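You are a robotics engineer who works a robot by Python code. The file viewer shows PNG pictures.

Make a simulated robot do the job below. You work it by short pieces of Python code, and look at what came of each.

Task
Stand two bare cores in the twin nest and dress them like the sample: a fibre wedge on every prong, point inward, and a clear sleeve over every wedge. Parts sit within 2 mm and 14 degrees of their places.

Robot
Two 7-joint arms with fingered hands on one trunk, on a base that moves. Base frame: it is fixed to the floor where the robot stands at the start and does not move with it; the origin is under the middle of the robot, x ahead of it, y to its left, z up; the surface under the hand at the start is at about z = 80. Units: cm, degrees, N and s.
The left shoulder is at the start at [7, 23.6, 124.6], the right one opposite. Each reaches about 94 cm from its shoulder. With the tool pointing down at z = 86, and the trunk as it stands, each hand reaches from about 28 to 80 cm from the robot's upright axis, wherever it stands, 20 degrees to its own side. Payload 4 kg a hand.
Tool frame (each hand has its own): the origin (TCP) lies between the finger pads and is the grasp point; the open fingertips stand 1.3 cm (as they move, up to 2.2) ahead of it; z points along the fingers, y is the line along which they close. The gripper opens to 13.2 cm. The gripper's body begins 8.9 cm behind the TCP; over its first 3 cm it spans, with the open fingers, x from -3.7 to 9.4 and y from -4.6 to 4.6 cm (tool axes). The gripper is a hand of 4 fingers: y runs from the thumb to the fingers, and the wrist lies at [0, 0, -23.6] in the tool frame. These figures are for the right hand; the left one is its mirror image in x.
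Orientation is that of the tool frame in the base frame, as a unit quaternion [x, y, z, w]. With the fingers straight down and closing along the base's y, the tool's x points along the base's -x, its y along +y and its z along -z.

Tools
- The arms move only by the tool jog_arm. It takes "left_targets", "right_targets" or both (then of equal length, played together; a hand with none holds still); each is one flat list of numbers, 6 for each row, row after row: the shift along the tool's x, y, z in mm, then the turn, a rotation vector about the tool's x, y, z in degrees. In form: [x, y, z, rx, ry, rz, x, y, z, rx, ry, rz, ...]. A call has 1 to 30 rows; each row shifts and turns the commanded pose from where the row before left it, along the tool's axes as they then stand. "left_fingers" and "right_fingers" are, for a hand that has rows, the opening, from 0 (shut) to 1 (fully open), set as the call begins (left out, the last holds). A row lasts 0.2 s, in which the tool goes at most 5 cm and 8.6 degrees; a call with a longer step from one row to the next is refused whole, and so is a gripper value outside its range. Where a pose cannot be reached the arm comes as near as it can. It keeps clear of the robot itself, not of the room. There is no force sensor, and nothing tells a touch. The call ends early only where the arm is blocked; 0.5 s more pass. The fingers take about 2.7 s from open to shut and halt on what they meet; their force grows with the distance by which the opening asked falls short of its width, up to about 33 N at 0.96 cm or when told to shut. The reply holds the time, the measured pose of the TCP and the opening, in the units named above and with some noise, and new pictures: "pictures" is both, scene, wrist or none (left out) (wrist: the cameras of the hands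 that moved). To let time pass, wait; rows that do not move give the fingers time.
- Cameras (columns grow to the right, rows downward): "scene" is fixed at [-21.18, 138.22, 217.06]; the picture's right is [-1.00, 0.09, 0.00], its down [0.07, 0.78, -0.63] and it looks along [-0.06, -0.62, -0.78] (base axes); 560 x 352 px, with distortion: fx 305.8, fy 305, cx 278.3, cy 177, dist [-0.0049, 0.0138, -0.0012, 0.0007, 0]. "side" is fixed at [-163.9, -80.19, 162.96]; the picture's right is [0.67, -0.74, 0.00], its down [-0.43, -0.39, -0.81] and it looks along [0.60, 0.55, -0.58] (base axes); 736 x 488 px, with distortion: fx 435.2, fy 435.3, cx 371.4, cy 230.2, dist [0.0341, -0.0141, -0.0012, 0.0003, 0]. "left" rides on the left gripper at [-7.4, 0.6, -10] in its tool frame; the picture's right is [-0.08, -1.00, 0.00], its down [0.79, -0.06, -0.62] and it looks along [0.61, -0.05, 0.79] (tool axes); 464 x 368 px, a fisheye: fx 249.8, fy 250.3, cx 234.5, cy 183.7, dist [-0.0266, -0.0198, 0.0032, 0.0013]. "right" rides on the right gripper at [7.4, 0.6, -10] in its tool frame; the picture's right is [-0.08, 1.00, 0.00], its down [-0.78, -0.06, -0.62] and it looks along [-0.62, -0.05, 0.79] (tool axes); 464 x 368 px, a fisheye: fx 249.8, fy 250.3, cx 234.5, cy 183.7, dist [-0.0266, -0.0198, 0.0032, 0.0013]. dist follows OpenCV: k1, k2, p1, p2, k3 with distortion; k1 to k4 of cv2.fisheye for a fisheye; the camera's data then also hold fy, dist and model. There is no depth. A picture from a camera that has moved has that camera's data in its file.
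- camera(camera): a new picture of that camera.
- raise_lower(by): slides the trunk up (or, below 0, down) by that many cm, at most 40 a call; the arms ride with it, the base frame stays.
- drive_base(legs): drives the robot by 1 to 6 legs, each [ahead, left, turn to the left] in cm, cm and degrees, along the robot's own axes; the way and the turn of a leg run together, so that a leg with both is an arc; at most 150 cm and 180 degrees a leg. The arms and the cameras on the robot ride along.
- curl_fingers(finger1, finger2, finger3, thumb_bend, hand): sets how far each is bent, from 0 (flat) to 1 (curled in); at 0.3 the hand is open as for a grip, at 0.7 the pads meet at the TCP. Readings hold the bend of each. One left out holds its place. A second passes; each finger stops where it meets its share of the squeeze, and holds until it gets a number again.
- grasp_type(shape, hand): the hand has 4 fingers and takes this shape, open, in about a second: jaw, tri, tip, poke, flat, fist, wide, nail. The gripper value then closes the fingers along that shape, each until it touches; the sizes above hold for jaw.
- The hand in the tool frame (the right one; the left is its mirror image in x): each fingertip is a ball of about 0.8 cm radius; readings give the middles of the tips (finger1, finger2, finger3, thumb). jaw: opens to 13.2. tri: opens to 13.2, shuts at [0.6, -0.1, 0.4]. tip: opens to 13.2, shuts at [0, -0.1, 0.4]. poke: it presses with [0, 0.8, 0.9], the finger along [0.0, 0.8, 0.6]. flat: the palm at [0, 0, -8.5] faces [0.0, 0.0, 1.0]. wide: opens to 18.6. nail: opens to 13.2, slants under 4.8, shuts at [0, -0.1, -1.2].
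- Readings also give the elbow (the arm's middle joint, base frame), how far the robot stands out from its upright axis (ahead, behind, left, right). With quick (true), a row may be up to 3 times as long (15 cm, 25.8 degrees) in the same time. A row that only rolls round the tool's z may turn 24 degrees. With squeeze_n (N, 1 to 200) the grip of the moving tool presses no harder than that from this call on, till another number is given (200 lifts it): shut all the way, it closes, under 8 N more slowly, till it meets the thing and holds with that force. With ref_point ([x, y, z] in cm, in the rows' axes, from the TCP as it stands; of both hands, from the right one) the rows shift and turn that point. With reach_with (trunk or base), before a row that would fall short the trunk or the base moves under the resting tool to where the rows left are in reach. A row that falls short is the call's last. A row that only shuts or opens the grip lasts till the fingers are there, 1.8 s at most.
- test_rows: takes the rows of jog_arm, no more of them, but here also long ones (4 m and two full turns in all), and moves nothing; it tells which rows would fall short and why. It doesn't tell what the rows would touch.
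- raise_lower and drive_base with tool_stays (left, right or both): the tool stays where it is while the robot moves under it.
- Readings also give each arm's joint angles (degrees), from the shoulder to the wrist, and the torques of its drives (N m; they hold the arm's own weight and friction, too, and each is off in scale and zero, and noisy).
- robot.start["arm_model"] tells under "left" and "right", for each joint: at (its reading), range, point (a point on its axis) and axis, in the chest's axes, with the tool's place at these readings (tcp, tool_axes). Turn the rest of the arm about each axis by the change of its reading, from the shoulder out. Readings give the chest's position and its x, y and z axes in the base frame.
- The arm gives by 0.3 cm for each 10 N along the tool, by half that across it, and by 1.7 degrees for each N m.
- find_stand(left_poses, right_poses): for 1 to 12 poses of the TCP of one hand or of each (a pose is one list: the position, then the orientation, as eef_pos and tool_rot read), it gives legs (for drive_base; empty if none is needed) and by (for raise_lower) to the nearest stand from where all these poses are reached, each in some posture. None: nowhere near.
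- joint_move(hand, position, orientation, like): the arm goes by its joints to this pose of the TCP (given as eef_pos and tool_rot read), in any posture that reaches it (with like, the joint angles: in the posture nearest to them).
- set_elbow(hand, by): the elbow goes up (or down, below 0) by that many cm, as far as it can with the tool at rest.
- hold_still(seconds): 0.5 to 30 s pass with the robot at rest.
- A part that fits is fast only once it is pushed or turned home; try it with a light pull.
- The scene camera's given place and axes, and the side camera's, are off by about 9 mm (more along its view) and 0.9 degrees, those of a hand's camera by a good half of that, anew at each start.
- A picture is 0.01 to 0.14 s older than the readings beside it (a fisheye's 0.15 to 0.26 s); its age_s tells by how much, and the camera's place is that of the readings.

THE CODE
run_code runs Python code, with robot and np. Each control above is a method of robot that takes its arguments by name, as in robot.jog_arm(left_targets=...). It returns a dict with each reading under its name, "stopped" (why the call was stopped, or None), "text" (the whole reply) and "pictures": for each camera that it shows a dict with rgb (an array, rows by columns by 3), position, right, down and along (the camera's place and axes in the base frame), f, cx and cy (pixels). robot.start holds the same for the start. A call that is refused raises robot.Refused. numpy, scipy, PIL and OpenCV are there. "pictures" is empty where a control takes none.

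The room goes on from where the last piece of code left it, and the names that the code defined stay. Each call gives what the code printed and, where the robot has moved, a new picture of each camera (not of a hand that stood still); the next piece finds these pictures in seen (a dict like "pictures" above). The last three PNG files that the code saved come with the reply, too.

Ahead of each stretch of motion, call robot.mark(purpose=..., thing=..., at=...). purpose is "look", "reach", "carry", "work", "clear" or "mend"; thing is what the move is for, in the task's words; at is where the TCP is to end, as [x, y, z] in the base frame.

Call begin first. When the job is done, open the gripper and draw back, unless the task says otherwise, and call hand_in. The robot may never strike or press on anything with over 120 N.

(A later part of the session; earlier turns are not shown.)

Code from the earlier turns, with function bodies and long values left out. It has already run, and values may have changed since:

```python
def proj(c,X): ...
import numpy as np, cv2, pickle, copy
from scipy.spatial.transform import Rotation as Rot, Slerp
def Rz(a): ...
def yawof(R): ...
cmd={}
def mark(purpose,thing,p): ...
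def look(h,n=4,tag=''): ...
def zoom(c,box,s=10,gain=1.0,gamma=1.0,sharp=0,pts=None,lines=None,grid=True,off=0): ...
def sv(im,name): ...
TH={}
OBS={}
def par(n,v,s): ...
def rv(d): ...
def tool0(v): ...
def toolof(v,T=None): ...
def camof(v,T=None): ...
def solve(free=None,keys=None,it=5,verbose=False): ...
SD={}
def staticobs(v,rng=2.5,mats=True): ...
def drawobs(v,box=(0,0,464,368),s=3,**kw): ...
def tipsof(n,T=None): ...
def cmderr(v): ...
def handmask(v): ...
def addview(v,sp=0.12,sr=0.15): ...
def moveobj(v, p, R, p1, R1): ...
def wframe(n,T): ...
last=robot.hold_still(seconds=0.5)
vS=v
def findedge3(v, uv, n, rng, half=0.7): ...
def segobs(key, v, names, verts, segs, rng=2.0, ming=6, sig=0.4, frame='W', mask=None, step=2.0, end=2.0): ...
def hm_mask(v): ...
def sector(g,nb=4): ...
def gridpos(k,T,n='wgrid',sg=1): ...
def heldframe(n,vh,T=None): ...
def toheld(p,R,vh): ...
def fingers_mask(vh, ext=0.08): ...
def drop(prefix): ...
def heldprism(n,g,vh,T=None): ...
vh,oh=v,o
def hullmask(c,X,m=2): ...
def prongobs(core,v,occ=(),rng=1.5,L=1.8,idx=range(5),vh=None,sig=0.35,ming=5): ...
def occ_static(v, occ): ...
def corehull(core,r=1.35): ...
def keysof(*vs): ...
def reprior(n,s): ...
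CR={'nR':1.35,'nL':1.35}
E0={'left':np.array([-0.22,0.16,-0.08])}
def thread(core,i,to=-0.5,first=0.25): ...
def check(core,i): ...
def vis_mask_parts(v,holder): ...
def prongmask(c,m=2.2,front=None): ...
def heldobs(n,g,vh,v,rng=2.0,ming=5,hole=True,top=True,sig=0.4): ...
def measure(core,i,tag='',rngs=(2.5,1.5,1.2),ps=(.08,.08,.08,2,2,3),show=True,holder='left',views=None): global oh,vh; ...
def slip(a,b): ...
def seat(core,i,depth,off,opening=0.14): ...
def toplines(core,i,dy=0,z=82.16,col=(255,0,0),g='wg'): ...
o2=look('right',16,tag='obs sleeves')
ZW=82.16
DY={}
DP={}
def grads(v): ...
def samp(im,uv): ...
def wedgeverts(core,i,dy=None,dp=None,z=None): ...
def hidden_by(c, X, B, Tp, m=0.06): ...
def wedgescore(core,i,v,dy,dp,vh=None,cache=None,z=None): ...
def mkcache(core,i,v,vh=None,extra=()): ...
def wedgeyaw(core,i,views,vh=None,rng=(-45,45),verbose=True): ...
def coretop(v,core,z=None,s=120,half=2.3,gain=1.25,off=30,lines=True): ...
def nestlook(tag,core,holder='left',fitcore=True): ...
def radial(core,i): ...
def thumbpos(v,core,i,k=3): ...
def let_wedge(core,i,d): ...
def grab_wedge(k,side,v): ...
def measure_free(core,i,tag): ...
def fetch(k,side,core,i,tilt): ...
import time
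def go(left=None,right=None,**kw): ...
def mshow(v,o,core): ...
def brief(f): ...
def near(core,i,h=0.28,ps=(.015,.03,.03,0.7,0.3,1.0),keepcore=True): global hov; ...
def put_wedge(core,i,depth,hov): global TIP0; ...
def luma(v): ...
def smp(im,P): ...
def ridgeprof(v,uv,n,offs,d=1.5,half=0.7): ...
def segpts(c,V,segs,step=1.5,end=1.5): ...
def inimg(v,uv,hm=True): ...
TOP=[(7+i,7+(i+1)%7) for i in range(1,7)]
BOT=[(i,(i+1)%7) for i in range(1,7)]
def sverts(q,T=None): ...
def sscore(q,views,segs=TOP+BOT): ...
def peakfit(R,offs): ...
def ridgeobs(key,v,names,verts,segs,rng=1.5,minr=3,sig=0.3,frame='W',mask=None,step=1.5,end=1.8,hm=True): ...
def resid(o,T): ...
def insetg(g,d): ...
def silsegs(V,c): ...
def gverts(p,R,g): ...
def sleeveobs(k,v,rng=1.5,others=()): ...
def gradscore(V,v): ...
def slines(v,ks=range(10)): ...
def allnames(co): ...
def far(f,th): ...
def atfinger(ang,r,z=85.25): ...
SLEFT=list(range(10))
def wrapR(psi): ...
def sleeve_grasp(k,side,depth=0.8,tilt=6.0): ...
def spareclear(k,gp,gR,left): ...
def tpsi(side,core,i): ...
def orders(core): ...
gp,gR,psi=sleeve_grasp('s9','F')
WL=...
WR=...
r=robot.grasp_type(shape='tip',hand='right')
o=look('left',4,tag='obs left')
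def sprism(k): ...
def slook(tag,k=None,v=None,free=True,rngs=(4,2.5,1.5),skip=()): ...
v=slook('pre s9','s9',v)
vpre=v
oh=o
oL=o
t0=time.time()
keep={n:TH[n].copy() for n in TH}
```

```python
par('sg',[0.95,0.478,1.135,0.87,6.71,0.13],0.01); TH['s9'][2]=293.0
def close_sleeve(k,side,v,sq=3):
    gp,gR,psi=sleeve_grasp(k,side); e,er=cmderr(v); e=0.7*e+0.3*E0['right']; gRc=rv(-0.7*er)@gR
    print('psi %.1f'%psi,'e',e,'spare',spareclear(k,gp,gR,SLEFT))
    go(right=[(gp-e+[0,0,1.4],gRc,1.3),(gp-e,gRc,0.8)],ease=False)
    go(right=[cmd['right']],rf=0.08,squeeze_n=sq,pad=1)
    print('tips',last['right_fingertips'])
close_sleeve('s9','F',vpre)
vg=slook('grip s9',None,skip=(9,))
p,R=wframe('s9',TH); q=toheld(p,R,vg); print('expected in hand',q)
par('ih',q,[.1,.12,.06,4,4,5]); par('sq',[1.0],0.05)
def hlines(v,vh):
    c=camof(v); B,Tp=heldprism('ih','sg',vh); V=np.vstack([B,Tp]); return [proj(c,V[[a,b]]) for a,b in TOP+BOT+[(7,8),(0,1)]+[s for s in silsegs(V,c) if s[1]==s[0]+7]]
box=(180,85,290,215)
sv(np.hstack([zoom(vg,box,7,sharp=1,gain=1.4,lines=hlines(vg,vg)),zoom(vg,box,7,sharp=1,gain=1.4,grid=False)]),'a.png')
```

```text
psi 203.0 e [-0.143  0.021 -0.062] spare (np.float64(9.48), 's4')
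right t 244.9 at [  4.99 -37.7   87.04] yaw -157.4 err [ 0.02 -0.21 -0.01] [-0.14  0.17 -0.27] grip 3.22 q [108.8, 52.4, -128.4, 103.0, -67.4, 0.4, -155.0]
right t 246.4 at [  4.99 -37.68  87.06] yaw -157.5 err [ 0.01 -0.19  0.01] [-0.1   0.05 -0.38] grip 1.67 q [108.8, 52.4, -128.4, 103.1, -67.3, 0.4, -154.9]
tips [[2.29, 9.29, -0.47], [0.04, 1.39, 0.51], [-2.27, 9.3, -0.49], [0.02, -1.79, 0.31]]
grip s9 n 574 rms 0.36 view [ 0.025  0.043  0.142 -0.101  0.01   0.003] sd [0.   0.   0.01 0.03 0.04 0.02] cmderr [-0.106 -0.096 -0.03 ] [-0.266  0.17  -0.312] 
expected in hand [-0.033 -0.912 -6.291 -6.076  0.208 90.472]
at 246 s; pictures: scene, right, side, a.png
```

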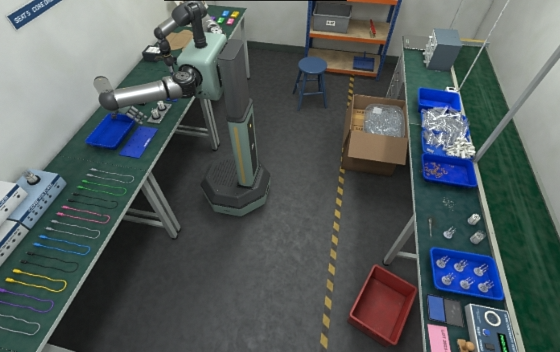

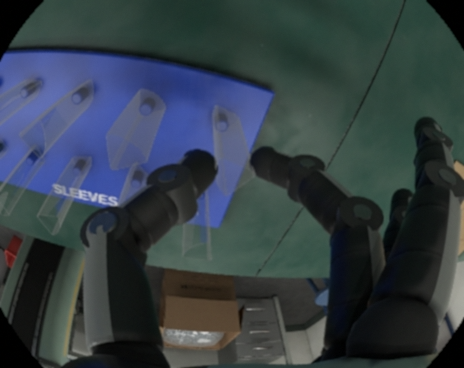

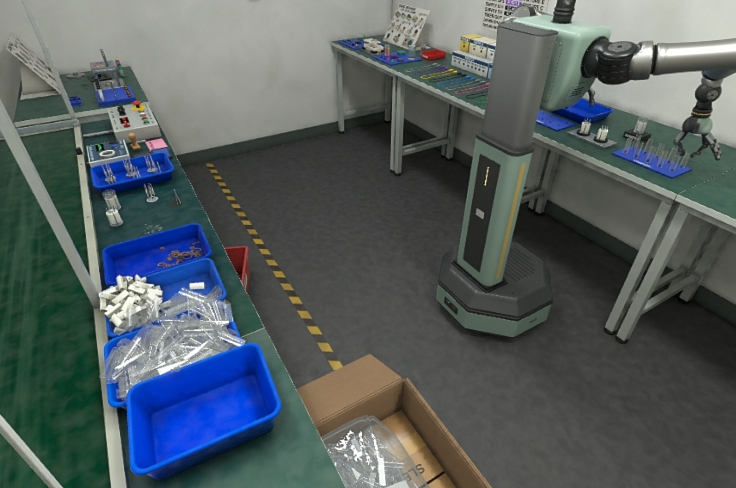

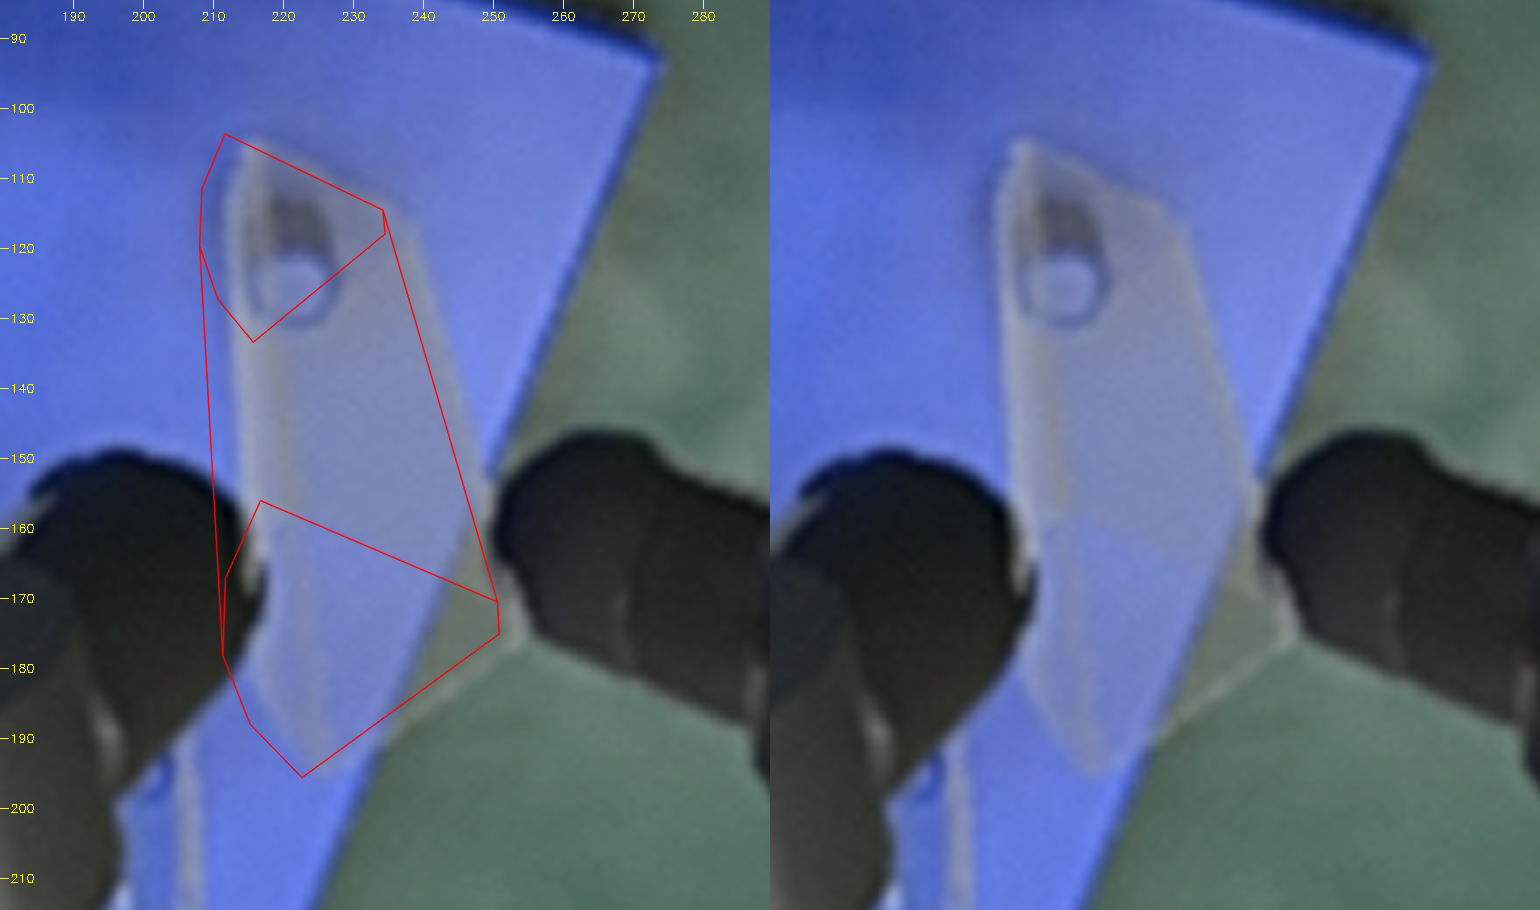

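```python
brief(fingers_mask); brief(handmask); brief(findedge3)
def hverts(vh,T=None): return np.vstack(heldprism('ih','sg',vh,T))
def sheld(vh,v,rng=2.0,ming=4,extra=None,sig=0.35,inner=False):
    c=camof(v); V=hverts(vh); nm=['ih','sq']+(['v%d'%vh['id']] if v is not vh else []); fm=fingers_mask(vh,0.15)
    def mk(X,uv,c):
        m=fm(X,uv,c)|~inimg(v,uv,hm=True)
        return m|extra(X,uv,c) if extra else m
    S_=silsegs(V,c); f=lambda T:hverts(vh,T)
    n=segobs('ihs',v,nm,f,[s for s in S_ if s[1]==s[0]+7],rng,ming,sig,mask=mk,step=1.5)
    n2=segobs('ihb',v,nm,f,[s for s in S_ if max(s)<7],rng,ming,sig,mask=mk,step=1.0,end=1.5)
    n3=segobs('iht',v,nm,f,[s for s in S_ if min(s)>=7],rng,ming,sig,mask=mk,step=1.0,end=1.5)
    return n,n2,n3
SLEFT.remove(9); drop('s9')
p0,R0=cmd['right']; mark('carry','clear sleeve',np.r_[tipsof('nL')[1][:2],92.9])
go(right=[(p0+[0,0,1.5],R0,0.7),(p0+[0,0,3.0],R0,1.2)],ease=False,pad=2)
print(last['right_fingertips'])
vl=slook('lift s9'); TH['ih'][1]+=0.2; reprior('ih',[.1,.15,.05,3,3,5]); par('sq',[1.0],0.02)
for rng in(4,2.5,1.5): print(sheld(vl,vl,rng)); solve(['ih','sq'],keysof(vl),it=4)
print(TH['ih'],SD['ih'].round(2),TH['sq'])
sv(np.hstack([zoom(vl,box,7,sharp=1,gain=1.4,lines=hlines(vl,vl)),drawobs(vl,box,7,sharp=1,gain=1.4)]),'a.png')
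```

```text
vh ext ext vh <BUILD_T2> <code object f at 0x561a87cb0b40, file "<string>", line 14> closure f f toolof + NULL vh <CALL1> pt, Rt np array + NULL|self vh 'read' vh 'hand' '_fingertips' + <CALL1> ft np zeros + NULL|self len + NULL X <CALL1> bool <CALL2> hid X, c 'position' - d np linalg norm + NULL|self d 1 ('axis',) <CALL_KW2> D, d D None None None <BUILD_T2> / d ((1, (0, 1.5, -1.55), 0.8), (3, (0, -1.0, -1.9), 0.92)) to L4 i, off r np linspace + NULL|self 0 1 6 <CALL3> to L3 u pt, Rt ft, i u np array + NULL|self off <CALL1> * + @ + c 'position' - s, d s @ t hid np linalg norm + NULL|self s, d t None None None <BUILD_T2> * - 1 ('axis',) <CALL_KW2> r ext + 0.3 u * + < t, D 0.4 + < & |= hid to L2 to L1 c 'hand' vh 'hand' bool(!=) to L5 hid hm_mask + NULL c <CALL1> X, uv c <CALL3> |= hid hid
'hm' v to L1 v 'hm' camT + NULL v <CALL1> c np zeros + NULL|self (368, 464) np uint8 <CALL2> m np array + NULL|self v 'read' v 'hand' '_fingertips' + <CALL1> ft enumerate + NULL ft <CALL1> to L11 i, f i 3 bool(<) to L3 1 to L4 -1 sg abs + NULL f 1 <CALL1> y np array + NULL|self f 0 sg 3.0 * -9.5 <BUILD_L3> <CALL1> base i 3 bool(<) to L5 np array + NULL|self f 0 3.3 0.42 y * + -3.6 <BUILD_L3> <CALL1> mid np array + NULL|self f 0 y max + NULL 0.0 2.3 0.3 y * - <CALL2> + f 2 min + NULL 2.2 1.2 0.15 y * + <CALL2> - <BUILD_L3> <CALL1> dip to L6 np array + NULL|self f 0 4.6 0.25 y * + -3.6 <BUILD_L3> <CALL1> mid np array + NULL|self f 0 y max + NULL 0.0 2.0 0.2 y * - <CALL2> + f 2 min + NULL 2.2 1.5 0.15 y * + <CALL2> - <BUILD_L3> <CALL1> dip f, dip 1.0 0.1 i 3 == * + 1.35 <BUILD_T4> dip, mid 1.35 1.45 <BUILD_T4> mid, base 1.45 1.5 <BUILD_T4> <BUILD_T3> to L10 a, b r0, r1 np linspace + NULL|self 0 1 7 <CALL3> to L9 u cv2 fillConvexPoly + NULL|self m np round + NULL|self sphere_outline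 + NULL c, a b, a - u * + r0, r1 r0 - u * + 16 <CALL4> <CALL1> astype + NULL|self np int32 <CALL1> 1 <CALL3> to L8 to L7 to L2 1 m 325 None m 0 > v 'hm' v 'hm'
np arange + NULL|self rng 1 - rng 1.01 + 0.125 <CALL3> s np stack + NULL|self n None None 1 <BUILD_T2> n None None 0 <BUILD_T2> <BUILD_L2> 1 <CALL2> t 0 G <BUILD_L0> PRF range + NULL 3 <CALL1> to L4 ch 0 pr half 0 half <BUILD_T3> to L3 a uv None None None <BUILD_T2> n None None None <BUILD_T2> s None None None None <BUILD_T3> * + a, t None None None <BUILD_T2> * + q pr map_coordinates + NULL v 'rgbf' Ellipsis ch <BUILD_T2> q (Ellipsis, 1) q (Ellipsis, 0) <BUILD_L2> 3 'nearest' False ('order', 'mode', 'prefilter') <CALL_KW5> 3 / + pr to L2 G, pr None None 8 None <BUILD_T2> pr None None None -8 <BUILD_T2> - 2 ** 3 / + G to L1 np sqrt + NULL|self G <CALL1> g, s 4 -4 sg np zeros_like + NULL|self g bool <CALL2> lm, g None None 2 -2 <BUILD_T2> g None None 1 -3 <BUILD_T2> >= g None None 2 -2 <BUILD_T2> g None None 3 -1 <BUILD_T2> >= & lm None None 2 -2 <BUILD_T2> np where + NULL|self lm, g np exp + NULL|self -0.5 sg 0.7 rng * / 2 ** * <CALL1> * -1 <CALL3> sc sc argmax + NULL|self 1 <CALL1> k np arange + NULL|self len + NULL k <CALL1> <CALL1> i sc i k <BUILD_T2> 0 > ok np clip + NULL|self k 2 len + NULL sg <CALL1> 3 - <CALL3> k g i k 2 - <BUILD_T2> g i k <BUILD_T2> g i k 2 + <BUILD_T2> c_ b a, sg k np clip + NULL|self 0.125 a c_ - * np minimum + NULL|self a 2 b * - c_ + -1e-06 <CALL2> / -0.2 0.2 <CALL3> + off ok uv None None 0 <BUILD_T2> 3 > uv None None 0 <BUILD_T2> 460 < & uv None None 1 <BUILD_T2> 3 > & uv None None 1 <BUILD_T2> 364 < & np hypot + NULL|self uv None None 0 <BUILD_T2> 234.5 - uv None None 1 <BUILD_T2> 183.7 - <CALL2> 258 < & &= ok uv, n off None None None <BUILD_T2> * + ok b <BUILD_T3>
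right t 247.8 at [  4.88 -37.44  90.14] yaw -157.5 err [-0.1   0.05  0.09] [-0.1   0.05 -0.38] grip 1.66 q [112.3, 53.4, -127.0, 105.0, -71.1, 2.4, -154.3]
[[2.35, 9.14, -0.28], [0.04, 1.39, 0.51], [-2.29, 9.21, -0.28], [0.02, -1.79, 0.31]]
lift s9 n 561 rms 0.37 view [-0.138  0.075  0.098  0.034  0.061  0.003] sd [0.01 0.   0.01 0.04 0.04 0.02] cmderr [-0.261  0.036  0.053] [-0.222  0.144 -0.332] 
(np.int64(50), np.int64(24), np.int64(40))
(np.int64(50), np.int64(18), np.int64(42))
(np.int64(50), np.int64(16), np.int64(42))
[-0.029 -0.702 -6.286 -5.775  0.999 89.935] [0.02 0.01 0.04 0.07 0.25 0.49] [0.996]
at 248 s; pictures: scene, right, side, a.png
```

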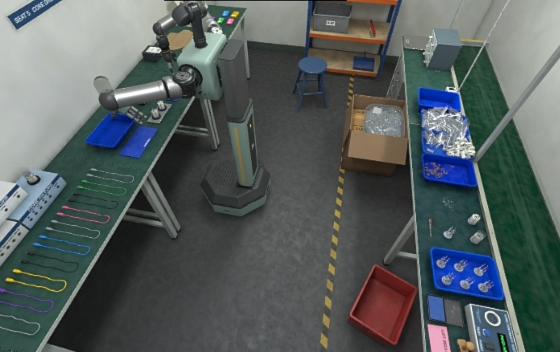

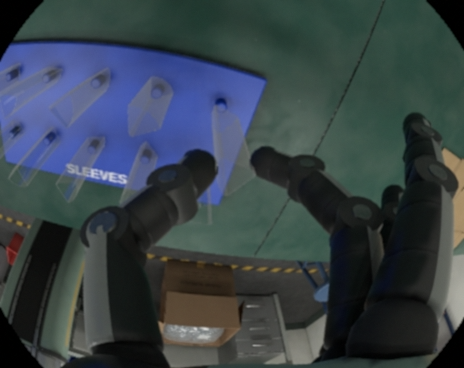

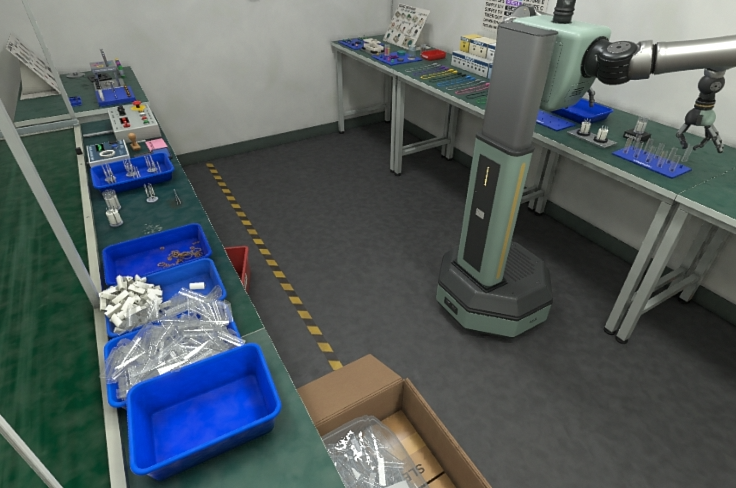

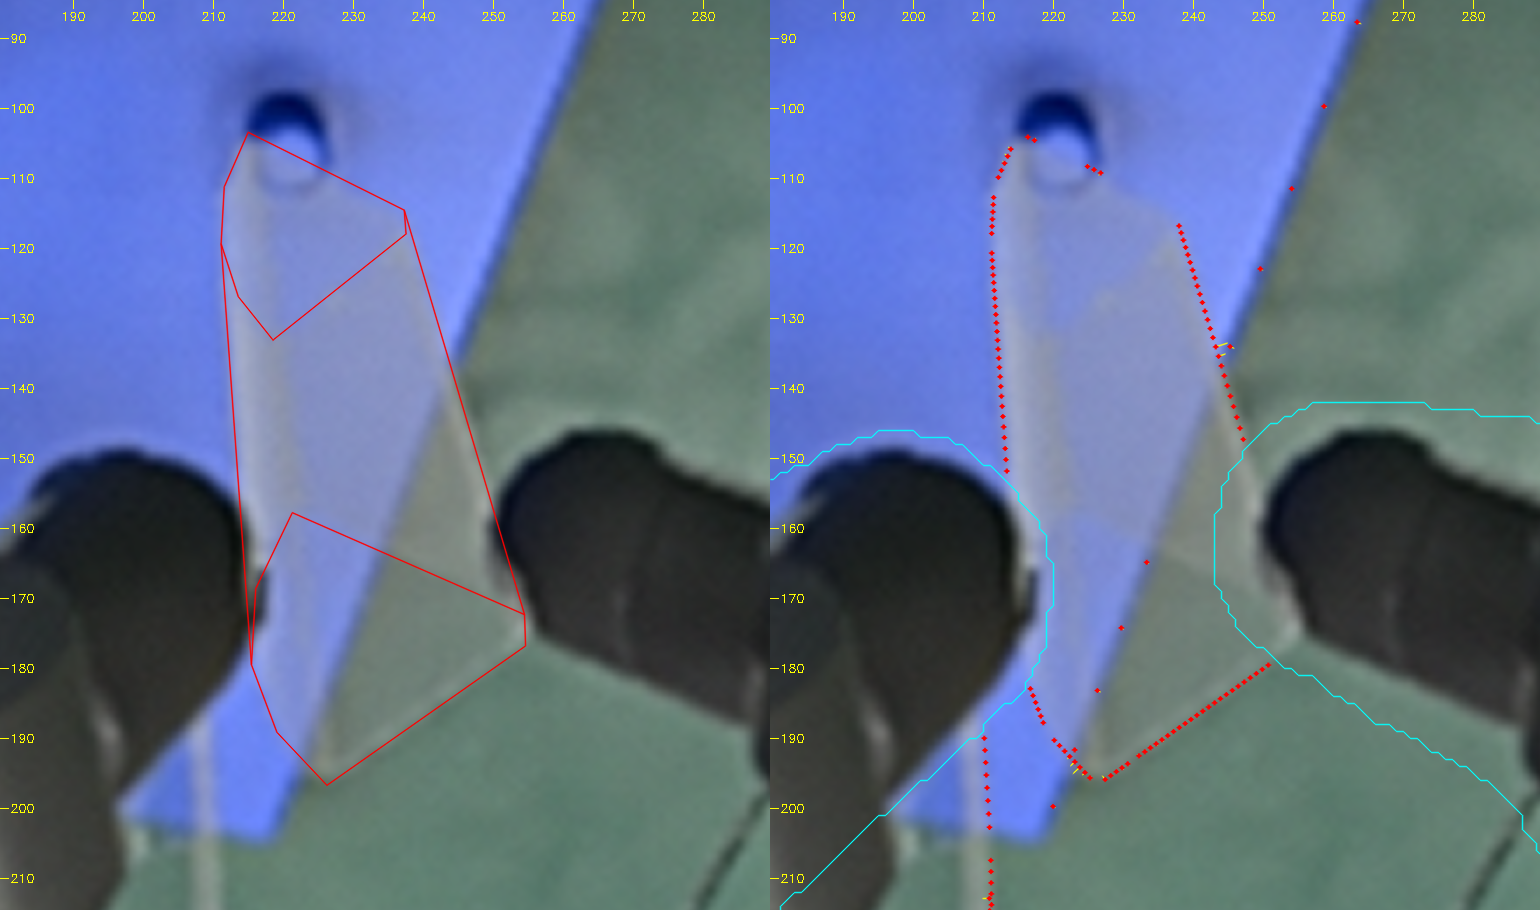

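```python
for kk in keysof(vg,vl): OBS.pop(kk)
for rng in(1.5,1.2):
    print(sheld(vl,vl,rng,2),sheld(vg,vg,rng,2)); solve(['ih'],keysof(vl,vg),it=4)
print(TH['ih'],SD['ih'].round(2))
HOLD=[vg,vl]
def starget(core,i,z,fy=0.6,fp=0.7,out=0.0):
    u,t=radial(core,i); p=tipsof(core)[i].copy(); p[:2]+=fp*DP.get((core,i),np.zeros(2))+out*u[:2]; p[2]=z
    return p,Rz(TH[core][5]+72*i+180+fy*DY.get((core,i),0))
ENR=np.array([-0.12,0.0,-0.05])
def carry_sleeve(v,core,i,z=88.55):
    p0,R0=cmd['right']; p,R=heldframe('ih',v); tp,tR=moveobj(v,p,R,*starget(core,i,z)); tp=tp+cmderr(v)[0]-ENR
    S_=Slerp([0,1],Rot.from_matrix([R0,tR])); Ri=lambda t:S_(t).as_matrix()
    d=tp[:2]-p0[:2]; D=np.linalg.norm(d); u=d/D; zt=tp[2]+0.75
    mark('carry','clear sleeve',tp-[0,0,4.3])
    W_=[(np.r_[p0[:2],zt-1.5],R0,2.2),(np.r_[p0[:2]+2.0*u,zt],Ri(min(0.12,2/D)),3.0),(np.r_[tp[:2]-1.8*u,zt],Ri(0.96),4.0),(tp,tR,1.2)]
    if p0[2]<88: W_=[(p0+[0,0,1.6],R0,0.9)]+W_
    go(right=W_,pad=2); print('yaw',yawof(tR))
TH['nL'][:]=[0.06,4.65,81.148,0,0,34.6]
for j,y_ in enumerate([-2.5,-1,-2.5,4,4]): DY[('nL',j)]=y_; DP[('nL',j)]=np.zeros(2)
carry_sleeve(vl,'nL',1)
v=look('right',4,tag='hover s L1'); o=look('left',4,tag='obs hover s L1')
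sv(np.hstack([zoom(v,(170,55,290,205),6,sharp=1,gain=1.1,grid=False),zoom(o,(170,170,290,320),6,sharp=1,gain=1.1,grid=False)[::-1,::-1]]),'a.png')
```

```text
(np.int64(51), np.int64(29), np.int64(43)) (np.int64(51), np.int64(34), np.int64(40))
(np.int64(48), np.int64(28), np.int64(43)) (np.int64(49), np.int64(34), np.int64(40))
[-0.013 -0.676 -6.228 -5.604  0.31  89.458] [0.01 0.   0.03 0.05 0.14 0.31]
right t 252.0 at [-0.05  5.75 94.64] yaw -163.1 err [ 0.06  0.05 -0.22] [0.28 0.09 0.08] grip 1.66 q [113.2, -6.0, -113.9, 94.1, -67.6, 20.3, -98.8]
yaw -163.13457107143185
at 253 s; pictures: scene, right, side, a.png
```

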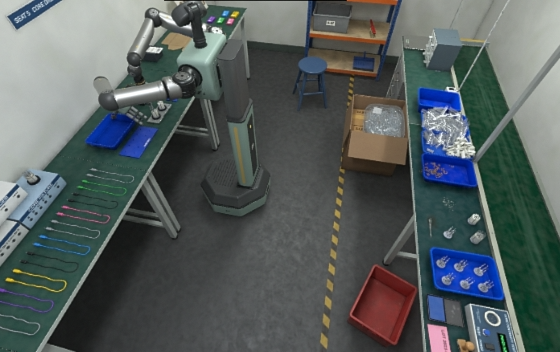

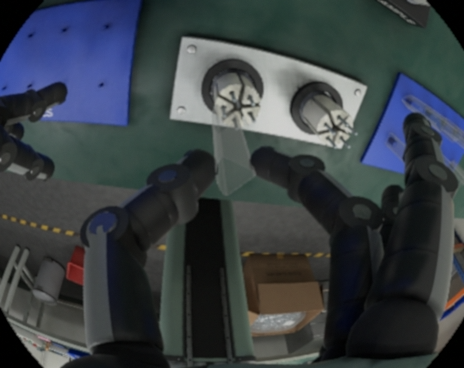

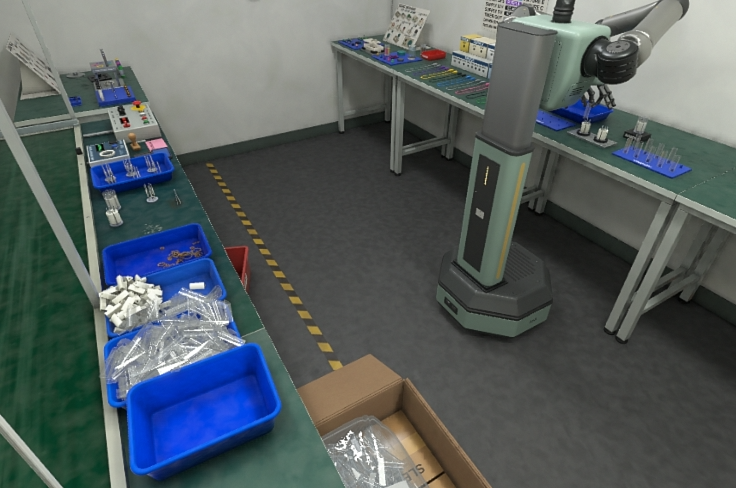

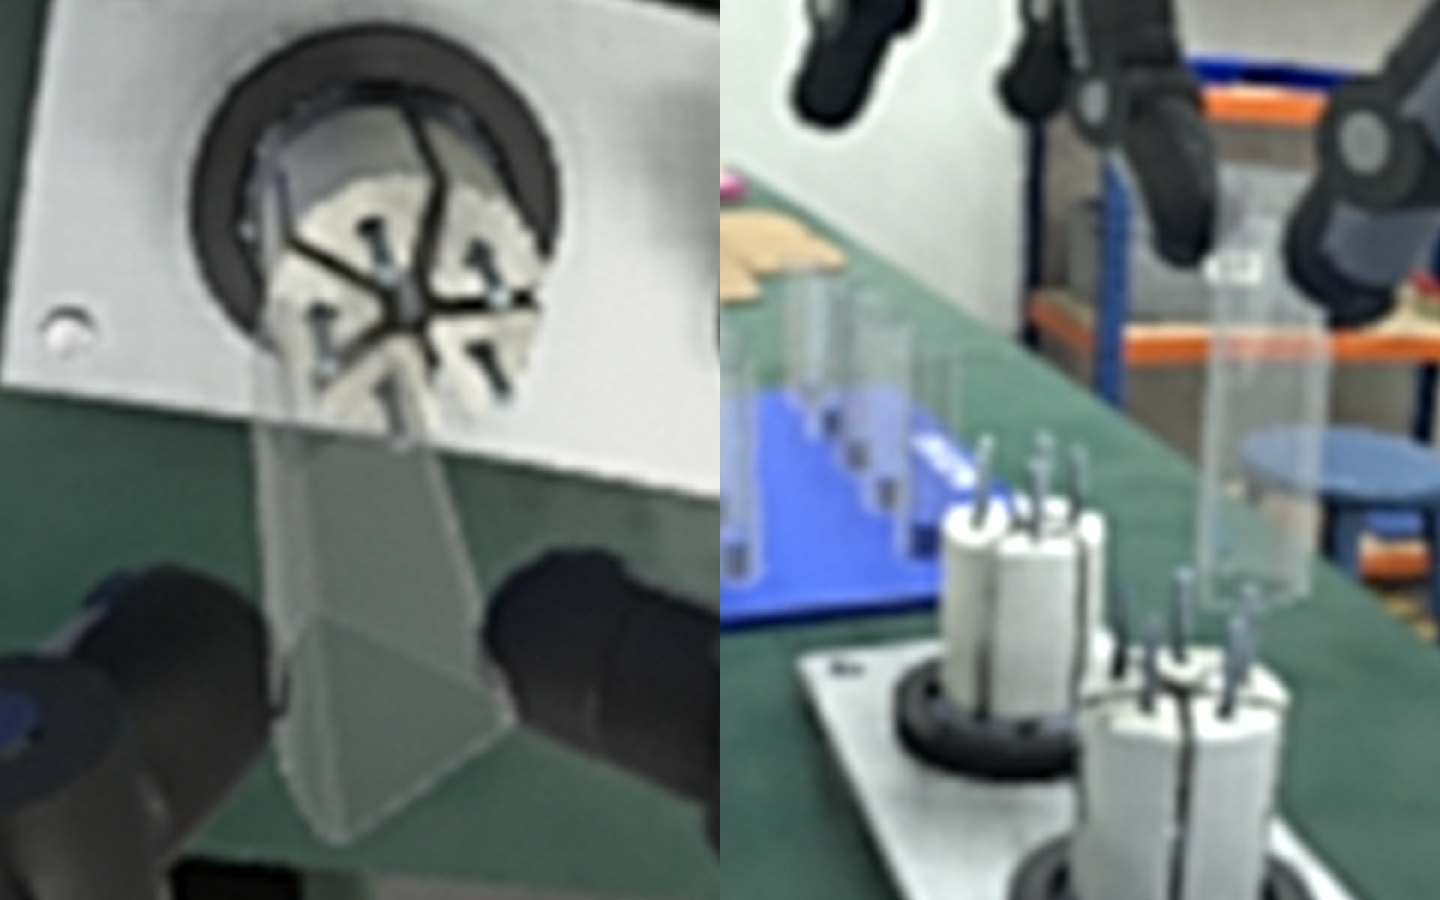

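```python
brief(prongmask); brief(prongobs); brief(hm_mask)
par('zw',[ZW+4.0+0.01],0.025)
def wtop(core,i,T=None):
    T=T or TH; n=T[core]; q=T['q%s%d'%(core,i)]; a=n[5]+72*i
    p=np.r_[n[:2]+1.153*Rz(a)[:2,0]+q[:2],T['zw'][0]]
    return p+np.c_[sector(T['wg']),np.zeros(7)]@Rz(a+180+q[2]).T
for core in('nR','nL'):
    for i in range(5): par('q%s%d'%(core,i),[0,0,DY[(core,i)]],[.05,.05,3])
SDONE={'nR':[],'nL':[]}
def wtopobs(core,v,rng,ids=range(5),extra=None,vh=None):
    c=camof(v); pm=prongmask(c,1.2); fm=fingers_mask(vh,0.1) if vh is not None else None; n=0
    def mk(X,uv,c):
        m=pm(uv)|~inimg(v,uv)
        if fm: m|=fm(X,uv,c)
        return m|extra(X,uv,c) if extra else m
    for i in ids:
        nm=[core,'q%s%d'%(core,i),'zw']; f=lambda T,i=i:wtop(core,i,T)
        n+=segobs('q%s%df'%(core,i),v,nm,f,[(1,2),(6,0)],rng,5,0.3,mask=mk,step=1.0,end=1.2)
        n+=segobs('q%s%db'%(core,i),v,nm,f,[(2,3),(3,4),(4,5),(5,6)],rng,5,0.45,mask=mk,step=1.2,end=0.7)
    return n
def obsview(o):
    addview(o); po_,Ro_=toolof(oL); p0_,R0_=tool0(o); par('v%d'%o['id'],np.r_[po_-p0_,Rot.from_matrix(Ro_@R0_.T).as_rotvec(degrees=True)],[.02]*3+[.04]*3)
def nestobs(vv,rng,occ=()):
    staticobs(vv,rng); [OBS.pop((vv['id'],k),None) for k in('rL1','rR1')]
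    occ_static(vv,list(occ)+[corehull(n,CR[n]) for n in CR]+[sprism(j) for j in SLEFT])
def soffset(core,i,v):
    p,R=heldframe('ih',v); q=TH['q%s%d'%(core,i)]; a=TH[core][5]+72*i; u,t=radial(core,i)
    w=np.r_[TH[core][:2]+1.153*u[:2]+q[:2],TH['zw'][0]]; d=p-w; rot=Rot.from_matrix(R@Rz(a+180).T).as_rotvec(degrees=True)
    print('   sleeve foot against wedge top: out %.3f tang %.3f up %.3f | lean %.1f %.1f | yaw %.1f (wedge %.1f)'%(d@u,d@t,d[2],rot@u,rot@t,rot[2],q[2])); return d,rot
def smeasure(core,i,tag,views=None,rngs=(2.5,1.5,1.2),pih=(.03,.03,.05,.3,.4,.7),wedges=True,obs=True,hold=True):
    global vh,oh
    if views is None: v=look('right',4,tag=tag); o=look('left',4,tag='obs '+tag)
    else: v,o=views
    addview(v); obsview(o); reprior('ih',pih); QS=['q%s%d'%(core,j) for j in range(5)]
    for n in QS: reprior(n,[.04,.04,2.5] if wedges else [.015,.015,.7])
    for n in('nR','nL'): TH[n][3:5]=0; reprior(n,[.03,.03,.01,.02,.02,0.5] if n==core else [.01,.01,.005,.02,.02,.2])
    fr=['v%d'%v['id'],'v%d'%o['id']]
    for vv in(v,o):
        for rng in((4,2) if vv is v else (1.5,)): nestobs(vv,rng,[hverts(v)]); solve(['v%d'%vv['id']],keysof(vv))
    CH=[corehull(n,CR[n]) for n in CR]
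    for rng in rngs:
        hm=hullmask(camof(v),hverts(v),1.5); cm=[hullmask(camof(v),h,1.5) for h in CH]
        sheld(v,v,min(rng,1.5),3,extra=lambda X,uv,c:cm[0](uv)|cm[1](uv))
        if obs:
            pm=prongmask(camof(o),1.5); om=[hullmask(camof(o),np.vstack([wtop(n,j) for j in range(5)]+[wtop(n,j)-[0,0,4] for j in range(5)]),1.0) for n in CR]
            sheld(v,o,rng,3,extra=lambda X,uv,c:pm(uv)|om[0](uv)|om[1](uv)); OBS.pop((o['id'],'iht'),None)
        wtopobs(core,v,min(rng,1.5),vh=v)
        for vv in(v,o): prongobs(core,vv,[hverts(v)] if vv is o else [],rng=min(rng,1.5),vh=v,L=1.45)
        solve(['ih',core,'zw']+QS+fr,keysof(v,o),it=4)
    vh,oh=v,o
    rm=lambda vv,s:np.sqrt(np.mean(np.minimum(np.concatenate([resid(OBS[k],TH) for k in keysof(vv) if k[1].startswith(s)] or [np.zeros(1)])**2,2)))
    print(tag,'ih',TH['ih'],'sd',SD['ih'].round(2),'core',TH[core][[0,1,5]],'zw %.3f'%TH['zw'][0],'rms %.2f %.2f %.2f'%(rm(v,'ih'),rm(o,'ih'),rm(v,'q')),'cmderr',cmderr(v)[0])
    print('   wedges',[TH[n].round(2).tolist() for n in QS]); r=soffset(core,i,v)
    u=proj(camof(o),heldframe('ih',v)[0]).round().astype(int); w=proj(camof(v),np.r_[TH[core][:2],86.2]).round().astype(int); y0=min(w[1]-35,90)
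    A=drawobs(v,(190,y0,280,y0+130),7,sharp=1,gain=1.1); B=drawobs(o,(u[0]-40,u[1]-45,u[0]+40,u[1]+85),7,sharp=1,gain=1.1)[::-1,::-1]; sv(np.hstack([A,B]),'m.png')
    for k in keysof(v,o): OBS.pop(k)
    return r
for kk in keysof(vg,vl,oL): OBS.pop(kk)
IH0=TH['ih'].copy()
d,rot=smeasure('nL',1,'hover',views=(v,o))
```

```text
m pl np vstack + NULL|self tipsof + NULL 'nR' <CALL1> tipsof + NULL 'nL' <CALL1> <BUILD_L2> <CALL1> t <BUILD_L0> to L3 t proj + NULL c, t <CALL2> proj + NULL c, t <BUILD_L0> (0, 0, 5.8) - <CALL2> 250 np linalg norm + NULL|self t, c 'position' - <CALL1> / <BUILD_T3> to L2 t pl m pl <BUILD_T2> <code object f at 0x7f185046d630, file "code63", line 4> closure f f t np zeros + NULL|self len + NULL uv <CALL1> bool <CALL2> h pl to L2 a, b s, h segdist + NULL uv, a b <CALL3> 0.15 s * m + < |= h to L1 h
core v L vh ms others camof + NULL v <CALL1> c tipsof + NULL core <CALL1> tp frameof + NULL core TH <CALL2> 1 None None 2 <BUILD_T2> ax ('nR', 'nL') n_ t <BUILD_L0> to L5 n_ tipsof + NULL n_ <CALL1> to L4 t proj + NULL c, t <CALL2> proj + NULL c, t ax 5.5 * - <CALL2> 250 np linalg norm + NULL|self t, c 'position' - <CALL1> / <BUILD_T3> to L3 to L2 t n_ others occ X <BUILD_L0> to L9 X hullmask + NULL c, X <CALL2> to L8 X ms 0 n range + NULL 5 <CALL1> to L17 i '%sp%d' core i <BUILD_T2> % key OBS pop + NULL|self v 'id' key <BUILD_T2> None <CALL2> i idx to L12 to L11 tp i c 'position' - d d np linalg norm + NULL|self d <CALL1> /= d np cross + NULL|self ax d <CALL2> l l np linalg norm + NULL|self l <CALL1> /= l np cross + NULL|self d l <CALL2> up i l up <BUILD_T3> L core <BUILD_T2> <code object verts at 0x7f1850454b70, file "<string>", line 16> closure defaults verts core 'nR' bool(==) to L13 0 to L14 5 i + me me <BUILD_T1> ms others v vh <BUILD_T4> <code object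 mask at 0x7f185163ef50, file "<string>", line 20> closure defaults mask (0, 1) (2, 3) <BUILD_L2> abs + NULL d 2 <CALL1> 0.55 bool(<) to L15 (4, 5) <BUILD_L1> to L16 <BUILD_L0> + segs n segobs + NULL key v core 'cg' 'pr' <BUILD_L3> verts segs rng, ming sig mask 2.0 0.5 ('mask', 'step', 'end') <CALL_KW11> += n to L11 n t n_ X tipsof + NULL core T <CALL2> i t frameof + NULL core T <CALL2> 1 None None 2 <BUILD_T2> a, T 'pr' 0 r, t up, T 'pr' 1 * + e np array + NULL|self t, l r * + a 0.15 * - t, l r * + a L * - t, l r * - a 0.15 * - t, l r * - a L * - e, l 0.02 * - e, l 0.02 * + <BUILD_L6> <CALL1> hm_mask + NULL v <CALL1> X, uv c <CALL3> h ms to L2 m, h m uv <CALL1> |= h to L1 enumerate + NULL others <CALL1> to L5 j a, b s j, me bool(!=) to L4 to L3 h segdist + NULL uv, a b <CALL3> 0.17 s * 1.6 + < |= h to L3 vh to L6 vh v to L6 h fingers_mask + NULL vh <CALL1> X, uv c <CALL3> |= h h
v v <BUILD_T1> <code object f at 0x7f18504bb550, file "<string>", line 50> closure f f handmask + NULL v <CALL1> m np clip + NULL|self np round + NULL|self uv <CALL1> astype + NULL|self int <CALL1> 0 463 367 <BUILD_L2> <CALL3> ii, m ii None None 1 <BUILD_T2> ii None None 0 <BUILD_T2> <BUILD_T2>
hover ih [-0.007 -0.666 -6.234 -5.49   0.143 89.15 ] sd [0.02 0.01 0.02 0.08 0.16 0.39] core [ 0.059  4.63  34.91 ] zw 86.175 rms 0.22 0.36 0.42 cmderr [-0.083 -0.024 -0.15 ]
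   wedges [[-0.01, 0.0, -0.71], [0.04, -0.01, 0.71], [-0.03, -0.02, -1.1], [-0.05, -0.01, 3.39], [-0.02, -0.01, 1.08]]
   sleeve foot against wedge top: out 0.040 tang -0.006 up 2.270 | lean 0.1 -0.3 | yaw -0.9 (wedge 0.7)
at 253 s; pictures: m.png
```

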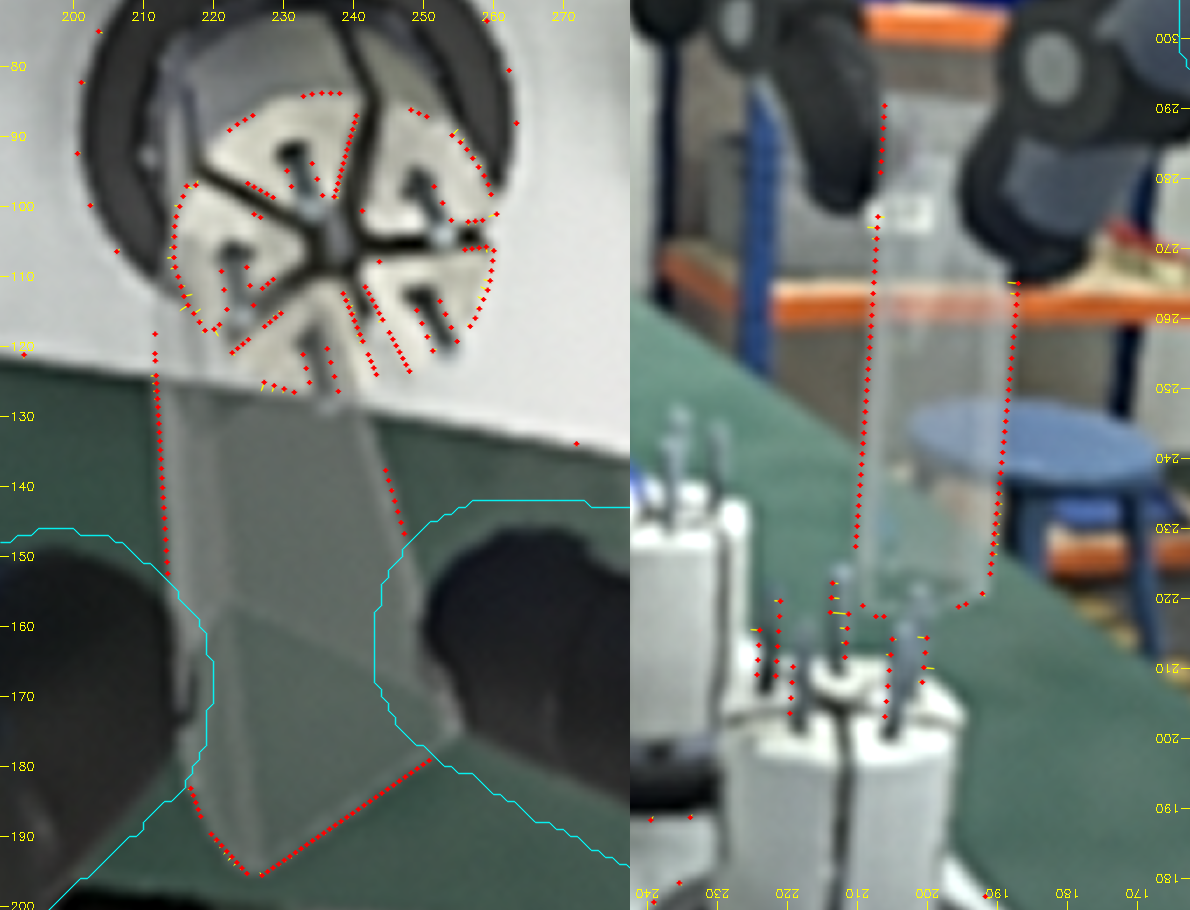

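```python
def sgoal(core,i,up,out=-0.04,tang=0.0,fy=0.7,fp=1.0):
    q=TH['q%s%d'%(core,i)]; u,t=radial(core,i)
    p=np.r_[TH[core][:2]+(1.153+out)*u[:2]+tang*t[:2]+fp*q[:2],TH['zw'][0]+up]
    return p,Rz(TH[core][5]+72*i+180+fy*q[2])
def sto(core,i,ups,speeds,pad=3,**kw):
    p,R=heldframe('ih',vh); W_=[(*moveobj(vh,p,R,*sgoal(core,i,up,**kw)),s) for up,s in zip(ups,speeds)]
    print('step',(W_[-1][0]-cmd['right'][0]).round(3)); go(right=W_,ease=False,w=3,pad=pad)
sto('nL',1,[0.9,0.27],[0.7,0.35])
d,rot=smeasure('nL',1,'mouth',rngs=(1.5,1.2),pih=(.02,.02,.02,.2,.2,.5))
```

```text
step [-0.002 -0.051 -2.   ]
right t 254.1 at [-0.15  5.62 92.9 ] yaw -161.8 err [-0.04 -0.02  0.04] [-0.04 -0.19 -0.  ] grip 1.66 q [111.6, -6.9, -115.4, 93.7, -66.6, 18.3, -99.6]
mouth ih [-0.015 -0.647 -6.23  -5.287  0.211 89.373] sd [0.01 0.01 0.02 0.09 0.14 0.35] core [ 0.063  4.636 35.229] zw 86.179 rms 0.19 0.37 0.43 cmderr [-0.051 -0.02  -0.067]
   wedges [[0.0, 0.01, -2.33], [0.04, 0.01, 5.77], [-0.01, -0.03, -1.67], [-0.07, -0.02, 0.57], [-0.04, -0.02, 0.78]]
   sleeve foot against wedge top: out -0.130 tang -0.050 up 0.354 | lean -0.2 0.5 | yaw 0.4 (wedge 5.8)
at 254 s; pictures: scene, right, side, m.png
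```

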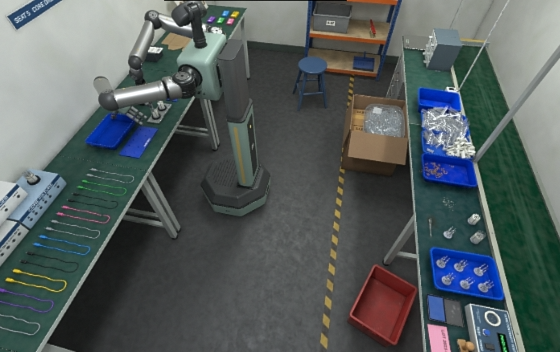

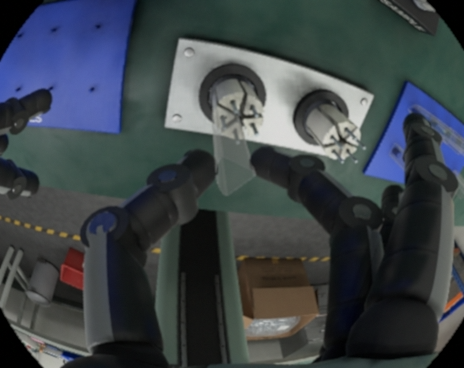

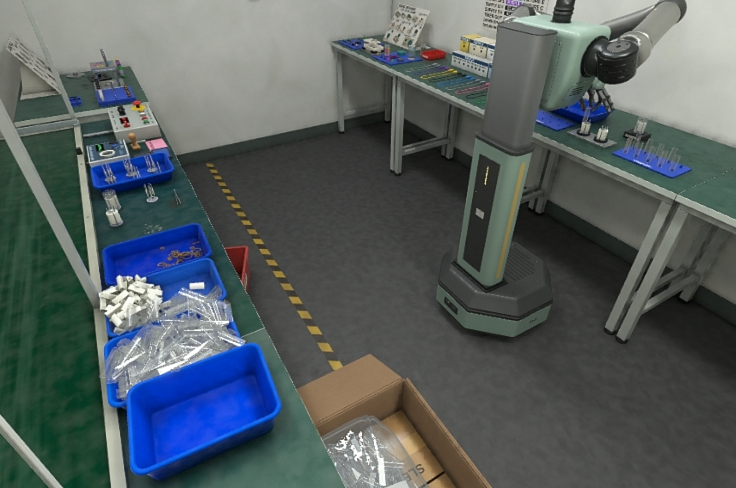

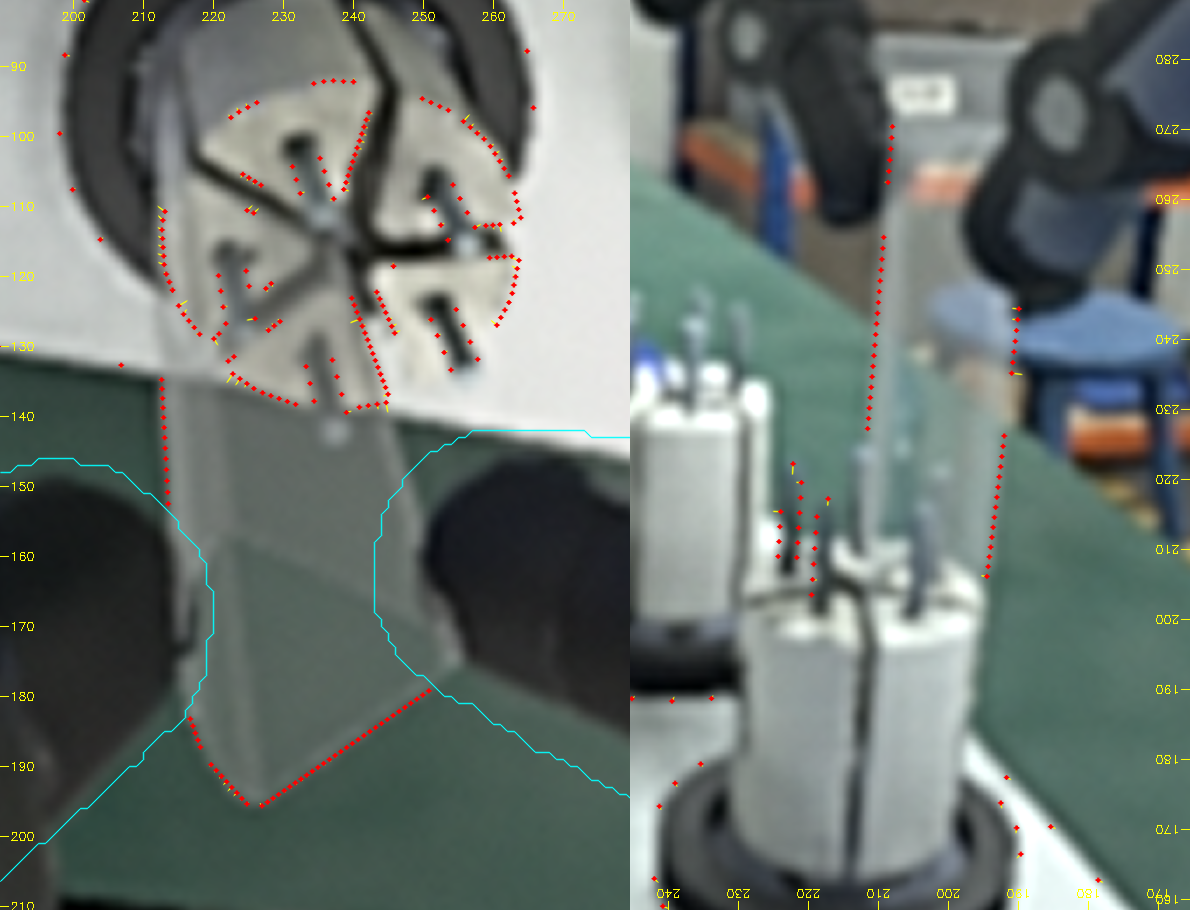

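```python
def setq(core,Q):
    for j in range(5): TH['q%s%d'%(core,j)][:]=Q[j]
setq('nL',[[-0.01,0,-1.5],[0.03,-0.01,0.3],[-0.03,-0.02,-1.5],[-0.05,-0.01,3.0],[-0.03,-0.01,1.5]]); TH['nL'][[0,1,5]]=[0.059,4.635,34.9]
TH['ih'][:]=[-0.01,-0.67,-6.232,-5.54,0.22,89.3]
def strack(core,i,tag,views=None,show=True):
    """hand pose against the core with parts held fixed; then how far the sleeve has moved in the fingers"""
    global vh,oh
    if views is None: v=look('right',4,tag=tag); o=look('left',4,tag='obs '+tag)
    else: v,o=views
    addview(v); obsview(o); vn='v%d'%v['id']; keep={n:TH[n].copy() for n in(core,'ih')}
    for rng in(4,2): nestobs(v,rng,[hverts(v)]); solve([vn],keysof(v))
    nestobs(o,1.5,[hverts(v)]); solve(['v%d'%o['id']],keysof(o))
    reprior(core,[.04,.04,.003,.02,.02,0.5])
    for rng in(1.8,1.2):
        hm=hullmask(camof(v),hverts(v),1.5); wtopobs(core,v,rng,vh=v,extra=lambda X,uv,c:hm(uv))
        prongobs(core,v,[hverts(v)],rng=rng,vh=v,L=1.45); solve([vn,core],keysof(v),it=4)
    print(tag,'core moved',(TH[core]-keep[core])[[0,1,5]].round(3),'cmderr',cmderr(v)[0]); r=soffset(core,i,v)
    reprior('ih',[.1,.1,.25,1.5,1.5,2]); cm=[hullmask(camof(v),corehull(n,CR[n]),1.5) for n in CR]
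    pm=prongmask(camof(o),1.5); om=[hullmask(camof(o),np.vstack([wtop(n,j) for j in range(5)]+[wtop(n,j)-[0,0,4] for j in range(5)]),1.0) for n in CR]
    top0=hverts(v)[7:].mean(0); ft0=hverts(v)[:7].mean(0)
    for rng in(3,1.5):
        sheld(v,v,rng,3,extra=lambda X,uv,c:cm[0](uv)|cm[1](uv)); sheld(v,o,rng,3,extra=lambda X,uv,c:pm(uv)|om[0](uv)|om[1](uv)); OBS.pop((o['id'],'iht'),None)
        solve(['ih'],keysof(v,o),it=4)
    sl=hverts(v)[7:].mean(0)-top0; print('   moved in the fingers: top',sl.round(2),'foot',(hverts(v)[:7].mean(0)-ft0).round(2),'ih change',(TH['ih']-keep['ih']).round(2))
    vh,oh=v,o; IHN[:]=TH['ih']; COREN[:]=TH[core]
    if show:
        u=proj(camof(o),heldframe('ih',v)[0]).round().astype(int); w=proj(camof(v),np.r_[TH[core][:2],86.2]).round().astype(int); y0=min(w[1]-35,90)
        A=drawobs(v,(190,y0,280,y0+130),7,sharp=1,gain=1.1); B=drawobs(o,(u[0]-40,u[1]-45,u[0]+40,u[1]+85),7,sharp=1,gain=1.1)[::-1,::-1]; sv(np.hstack([A,B]),'m.png')
    TH['ih'][:]=keep['ih']; TH[core][:]=0.5*(TH[core]+keep[core])
    for k in keysof(v,o): OBS.pop(k)
    return r[0],sl
IHN=np.zeros(6); COREN=np.zeros(6)
d,sl=strack('nL',1,'mouth',views=(vh,oh))
```

```text
mouth core moved [0.001 0.004 0.258] cmderr [-0.066 -0.014 -0.074]
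   sleeve foot against wedge top: out -0.088 tang -0.055 up 0.343 | lean -0.3 0.3 | yaw 0.4 (wedge 0.3)
   moved in the fingers: top [0.02 0.02 0.03] foot [ 0.03 -0.03  0.03] ih change [-0.02  0.04  0.03  0.4  -0.06  0.36]
at 254 s; pictures: m.png
```

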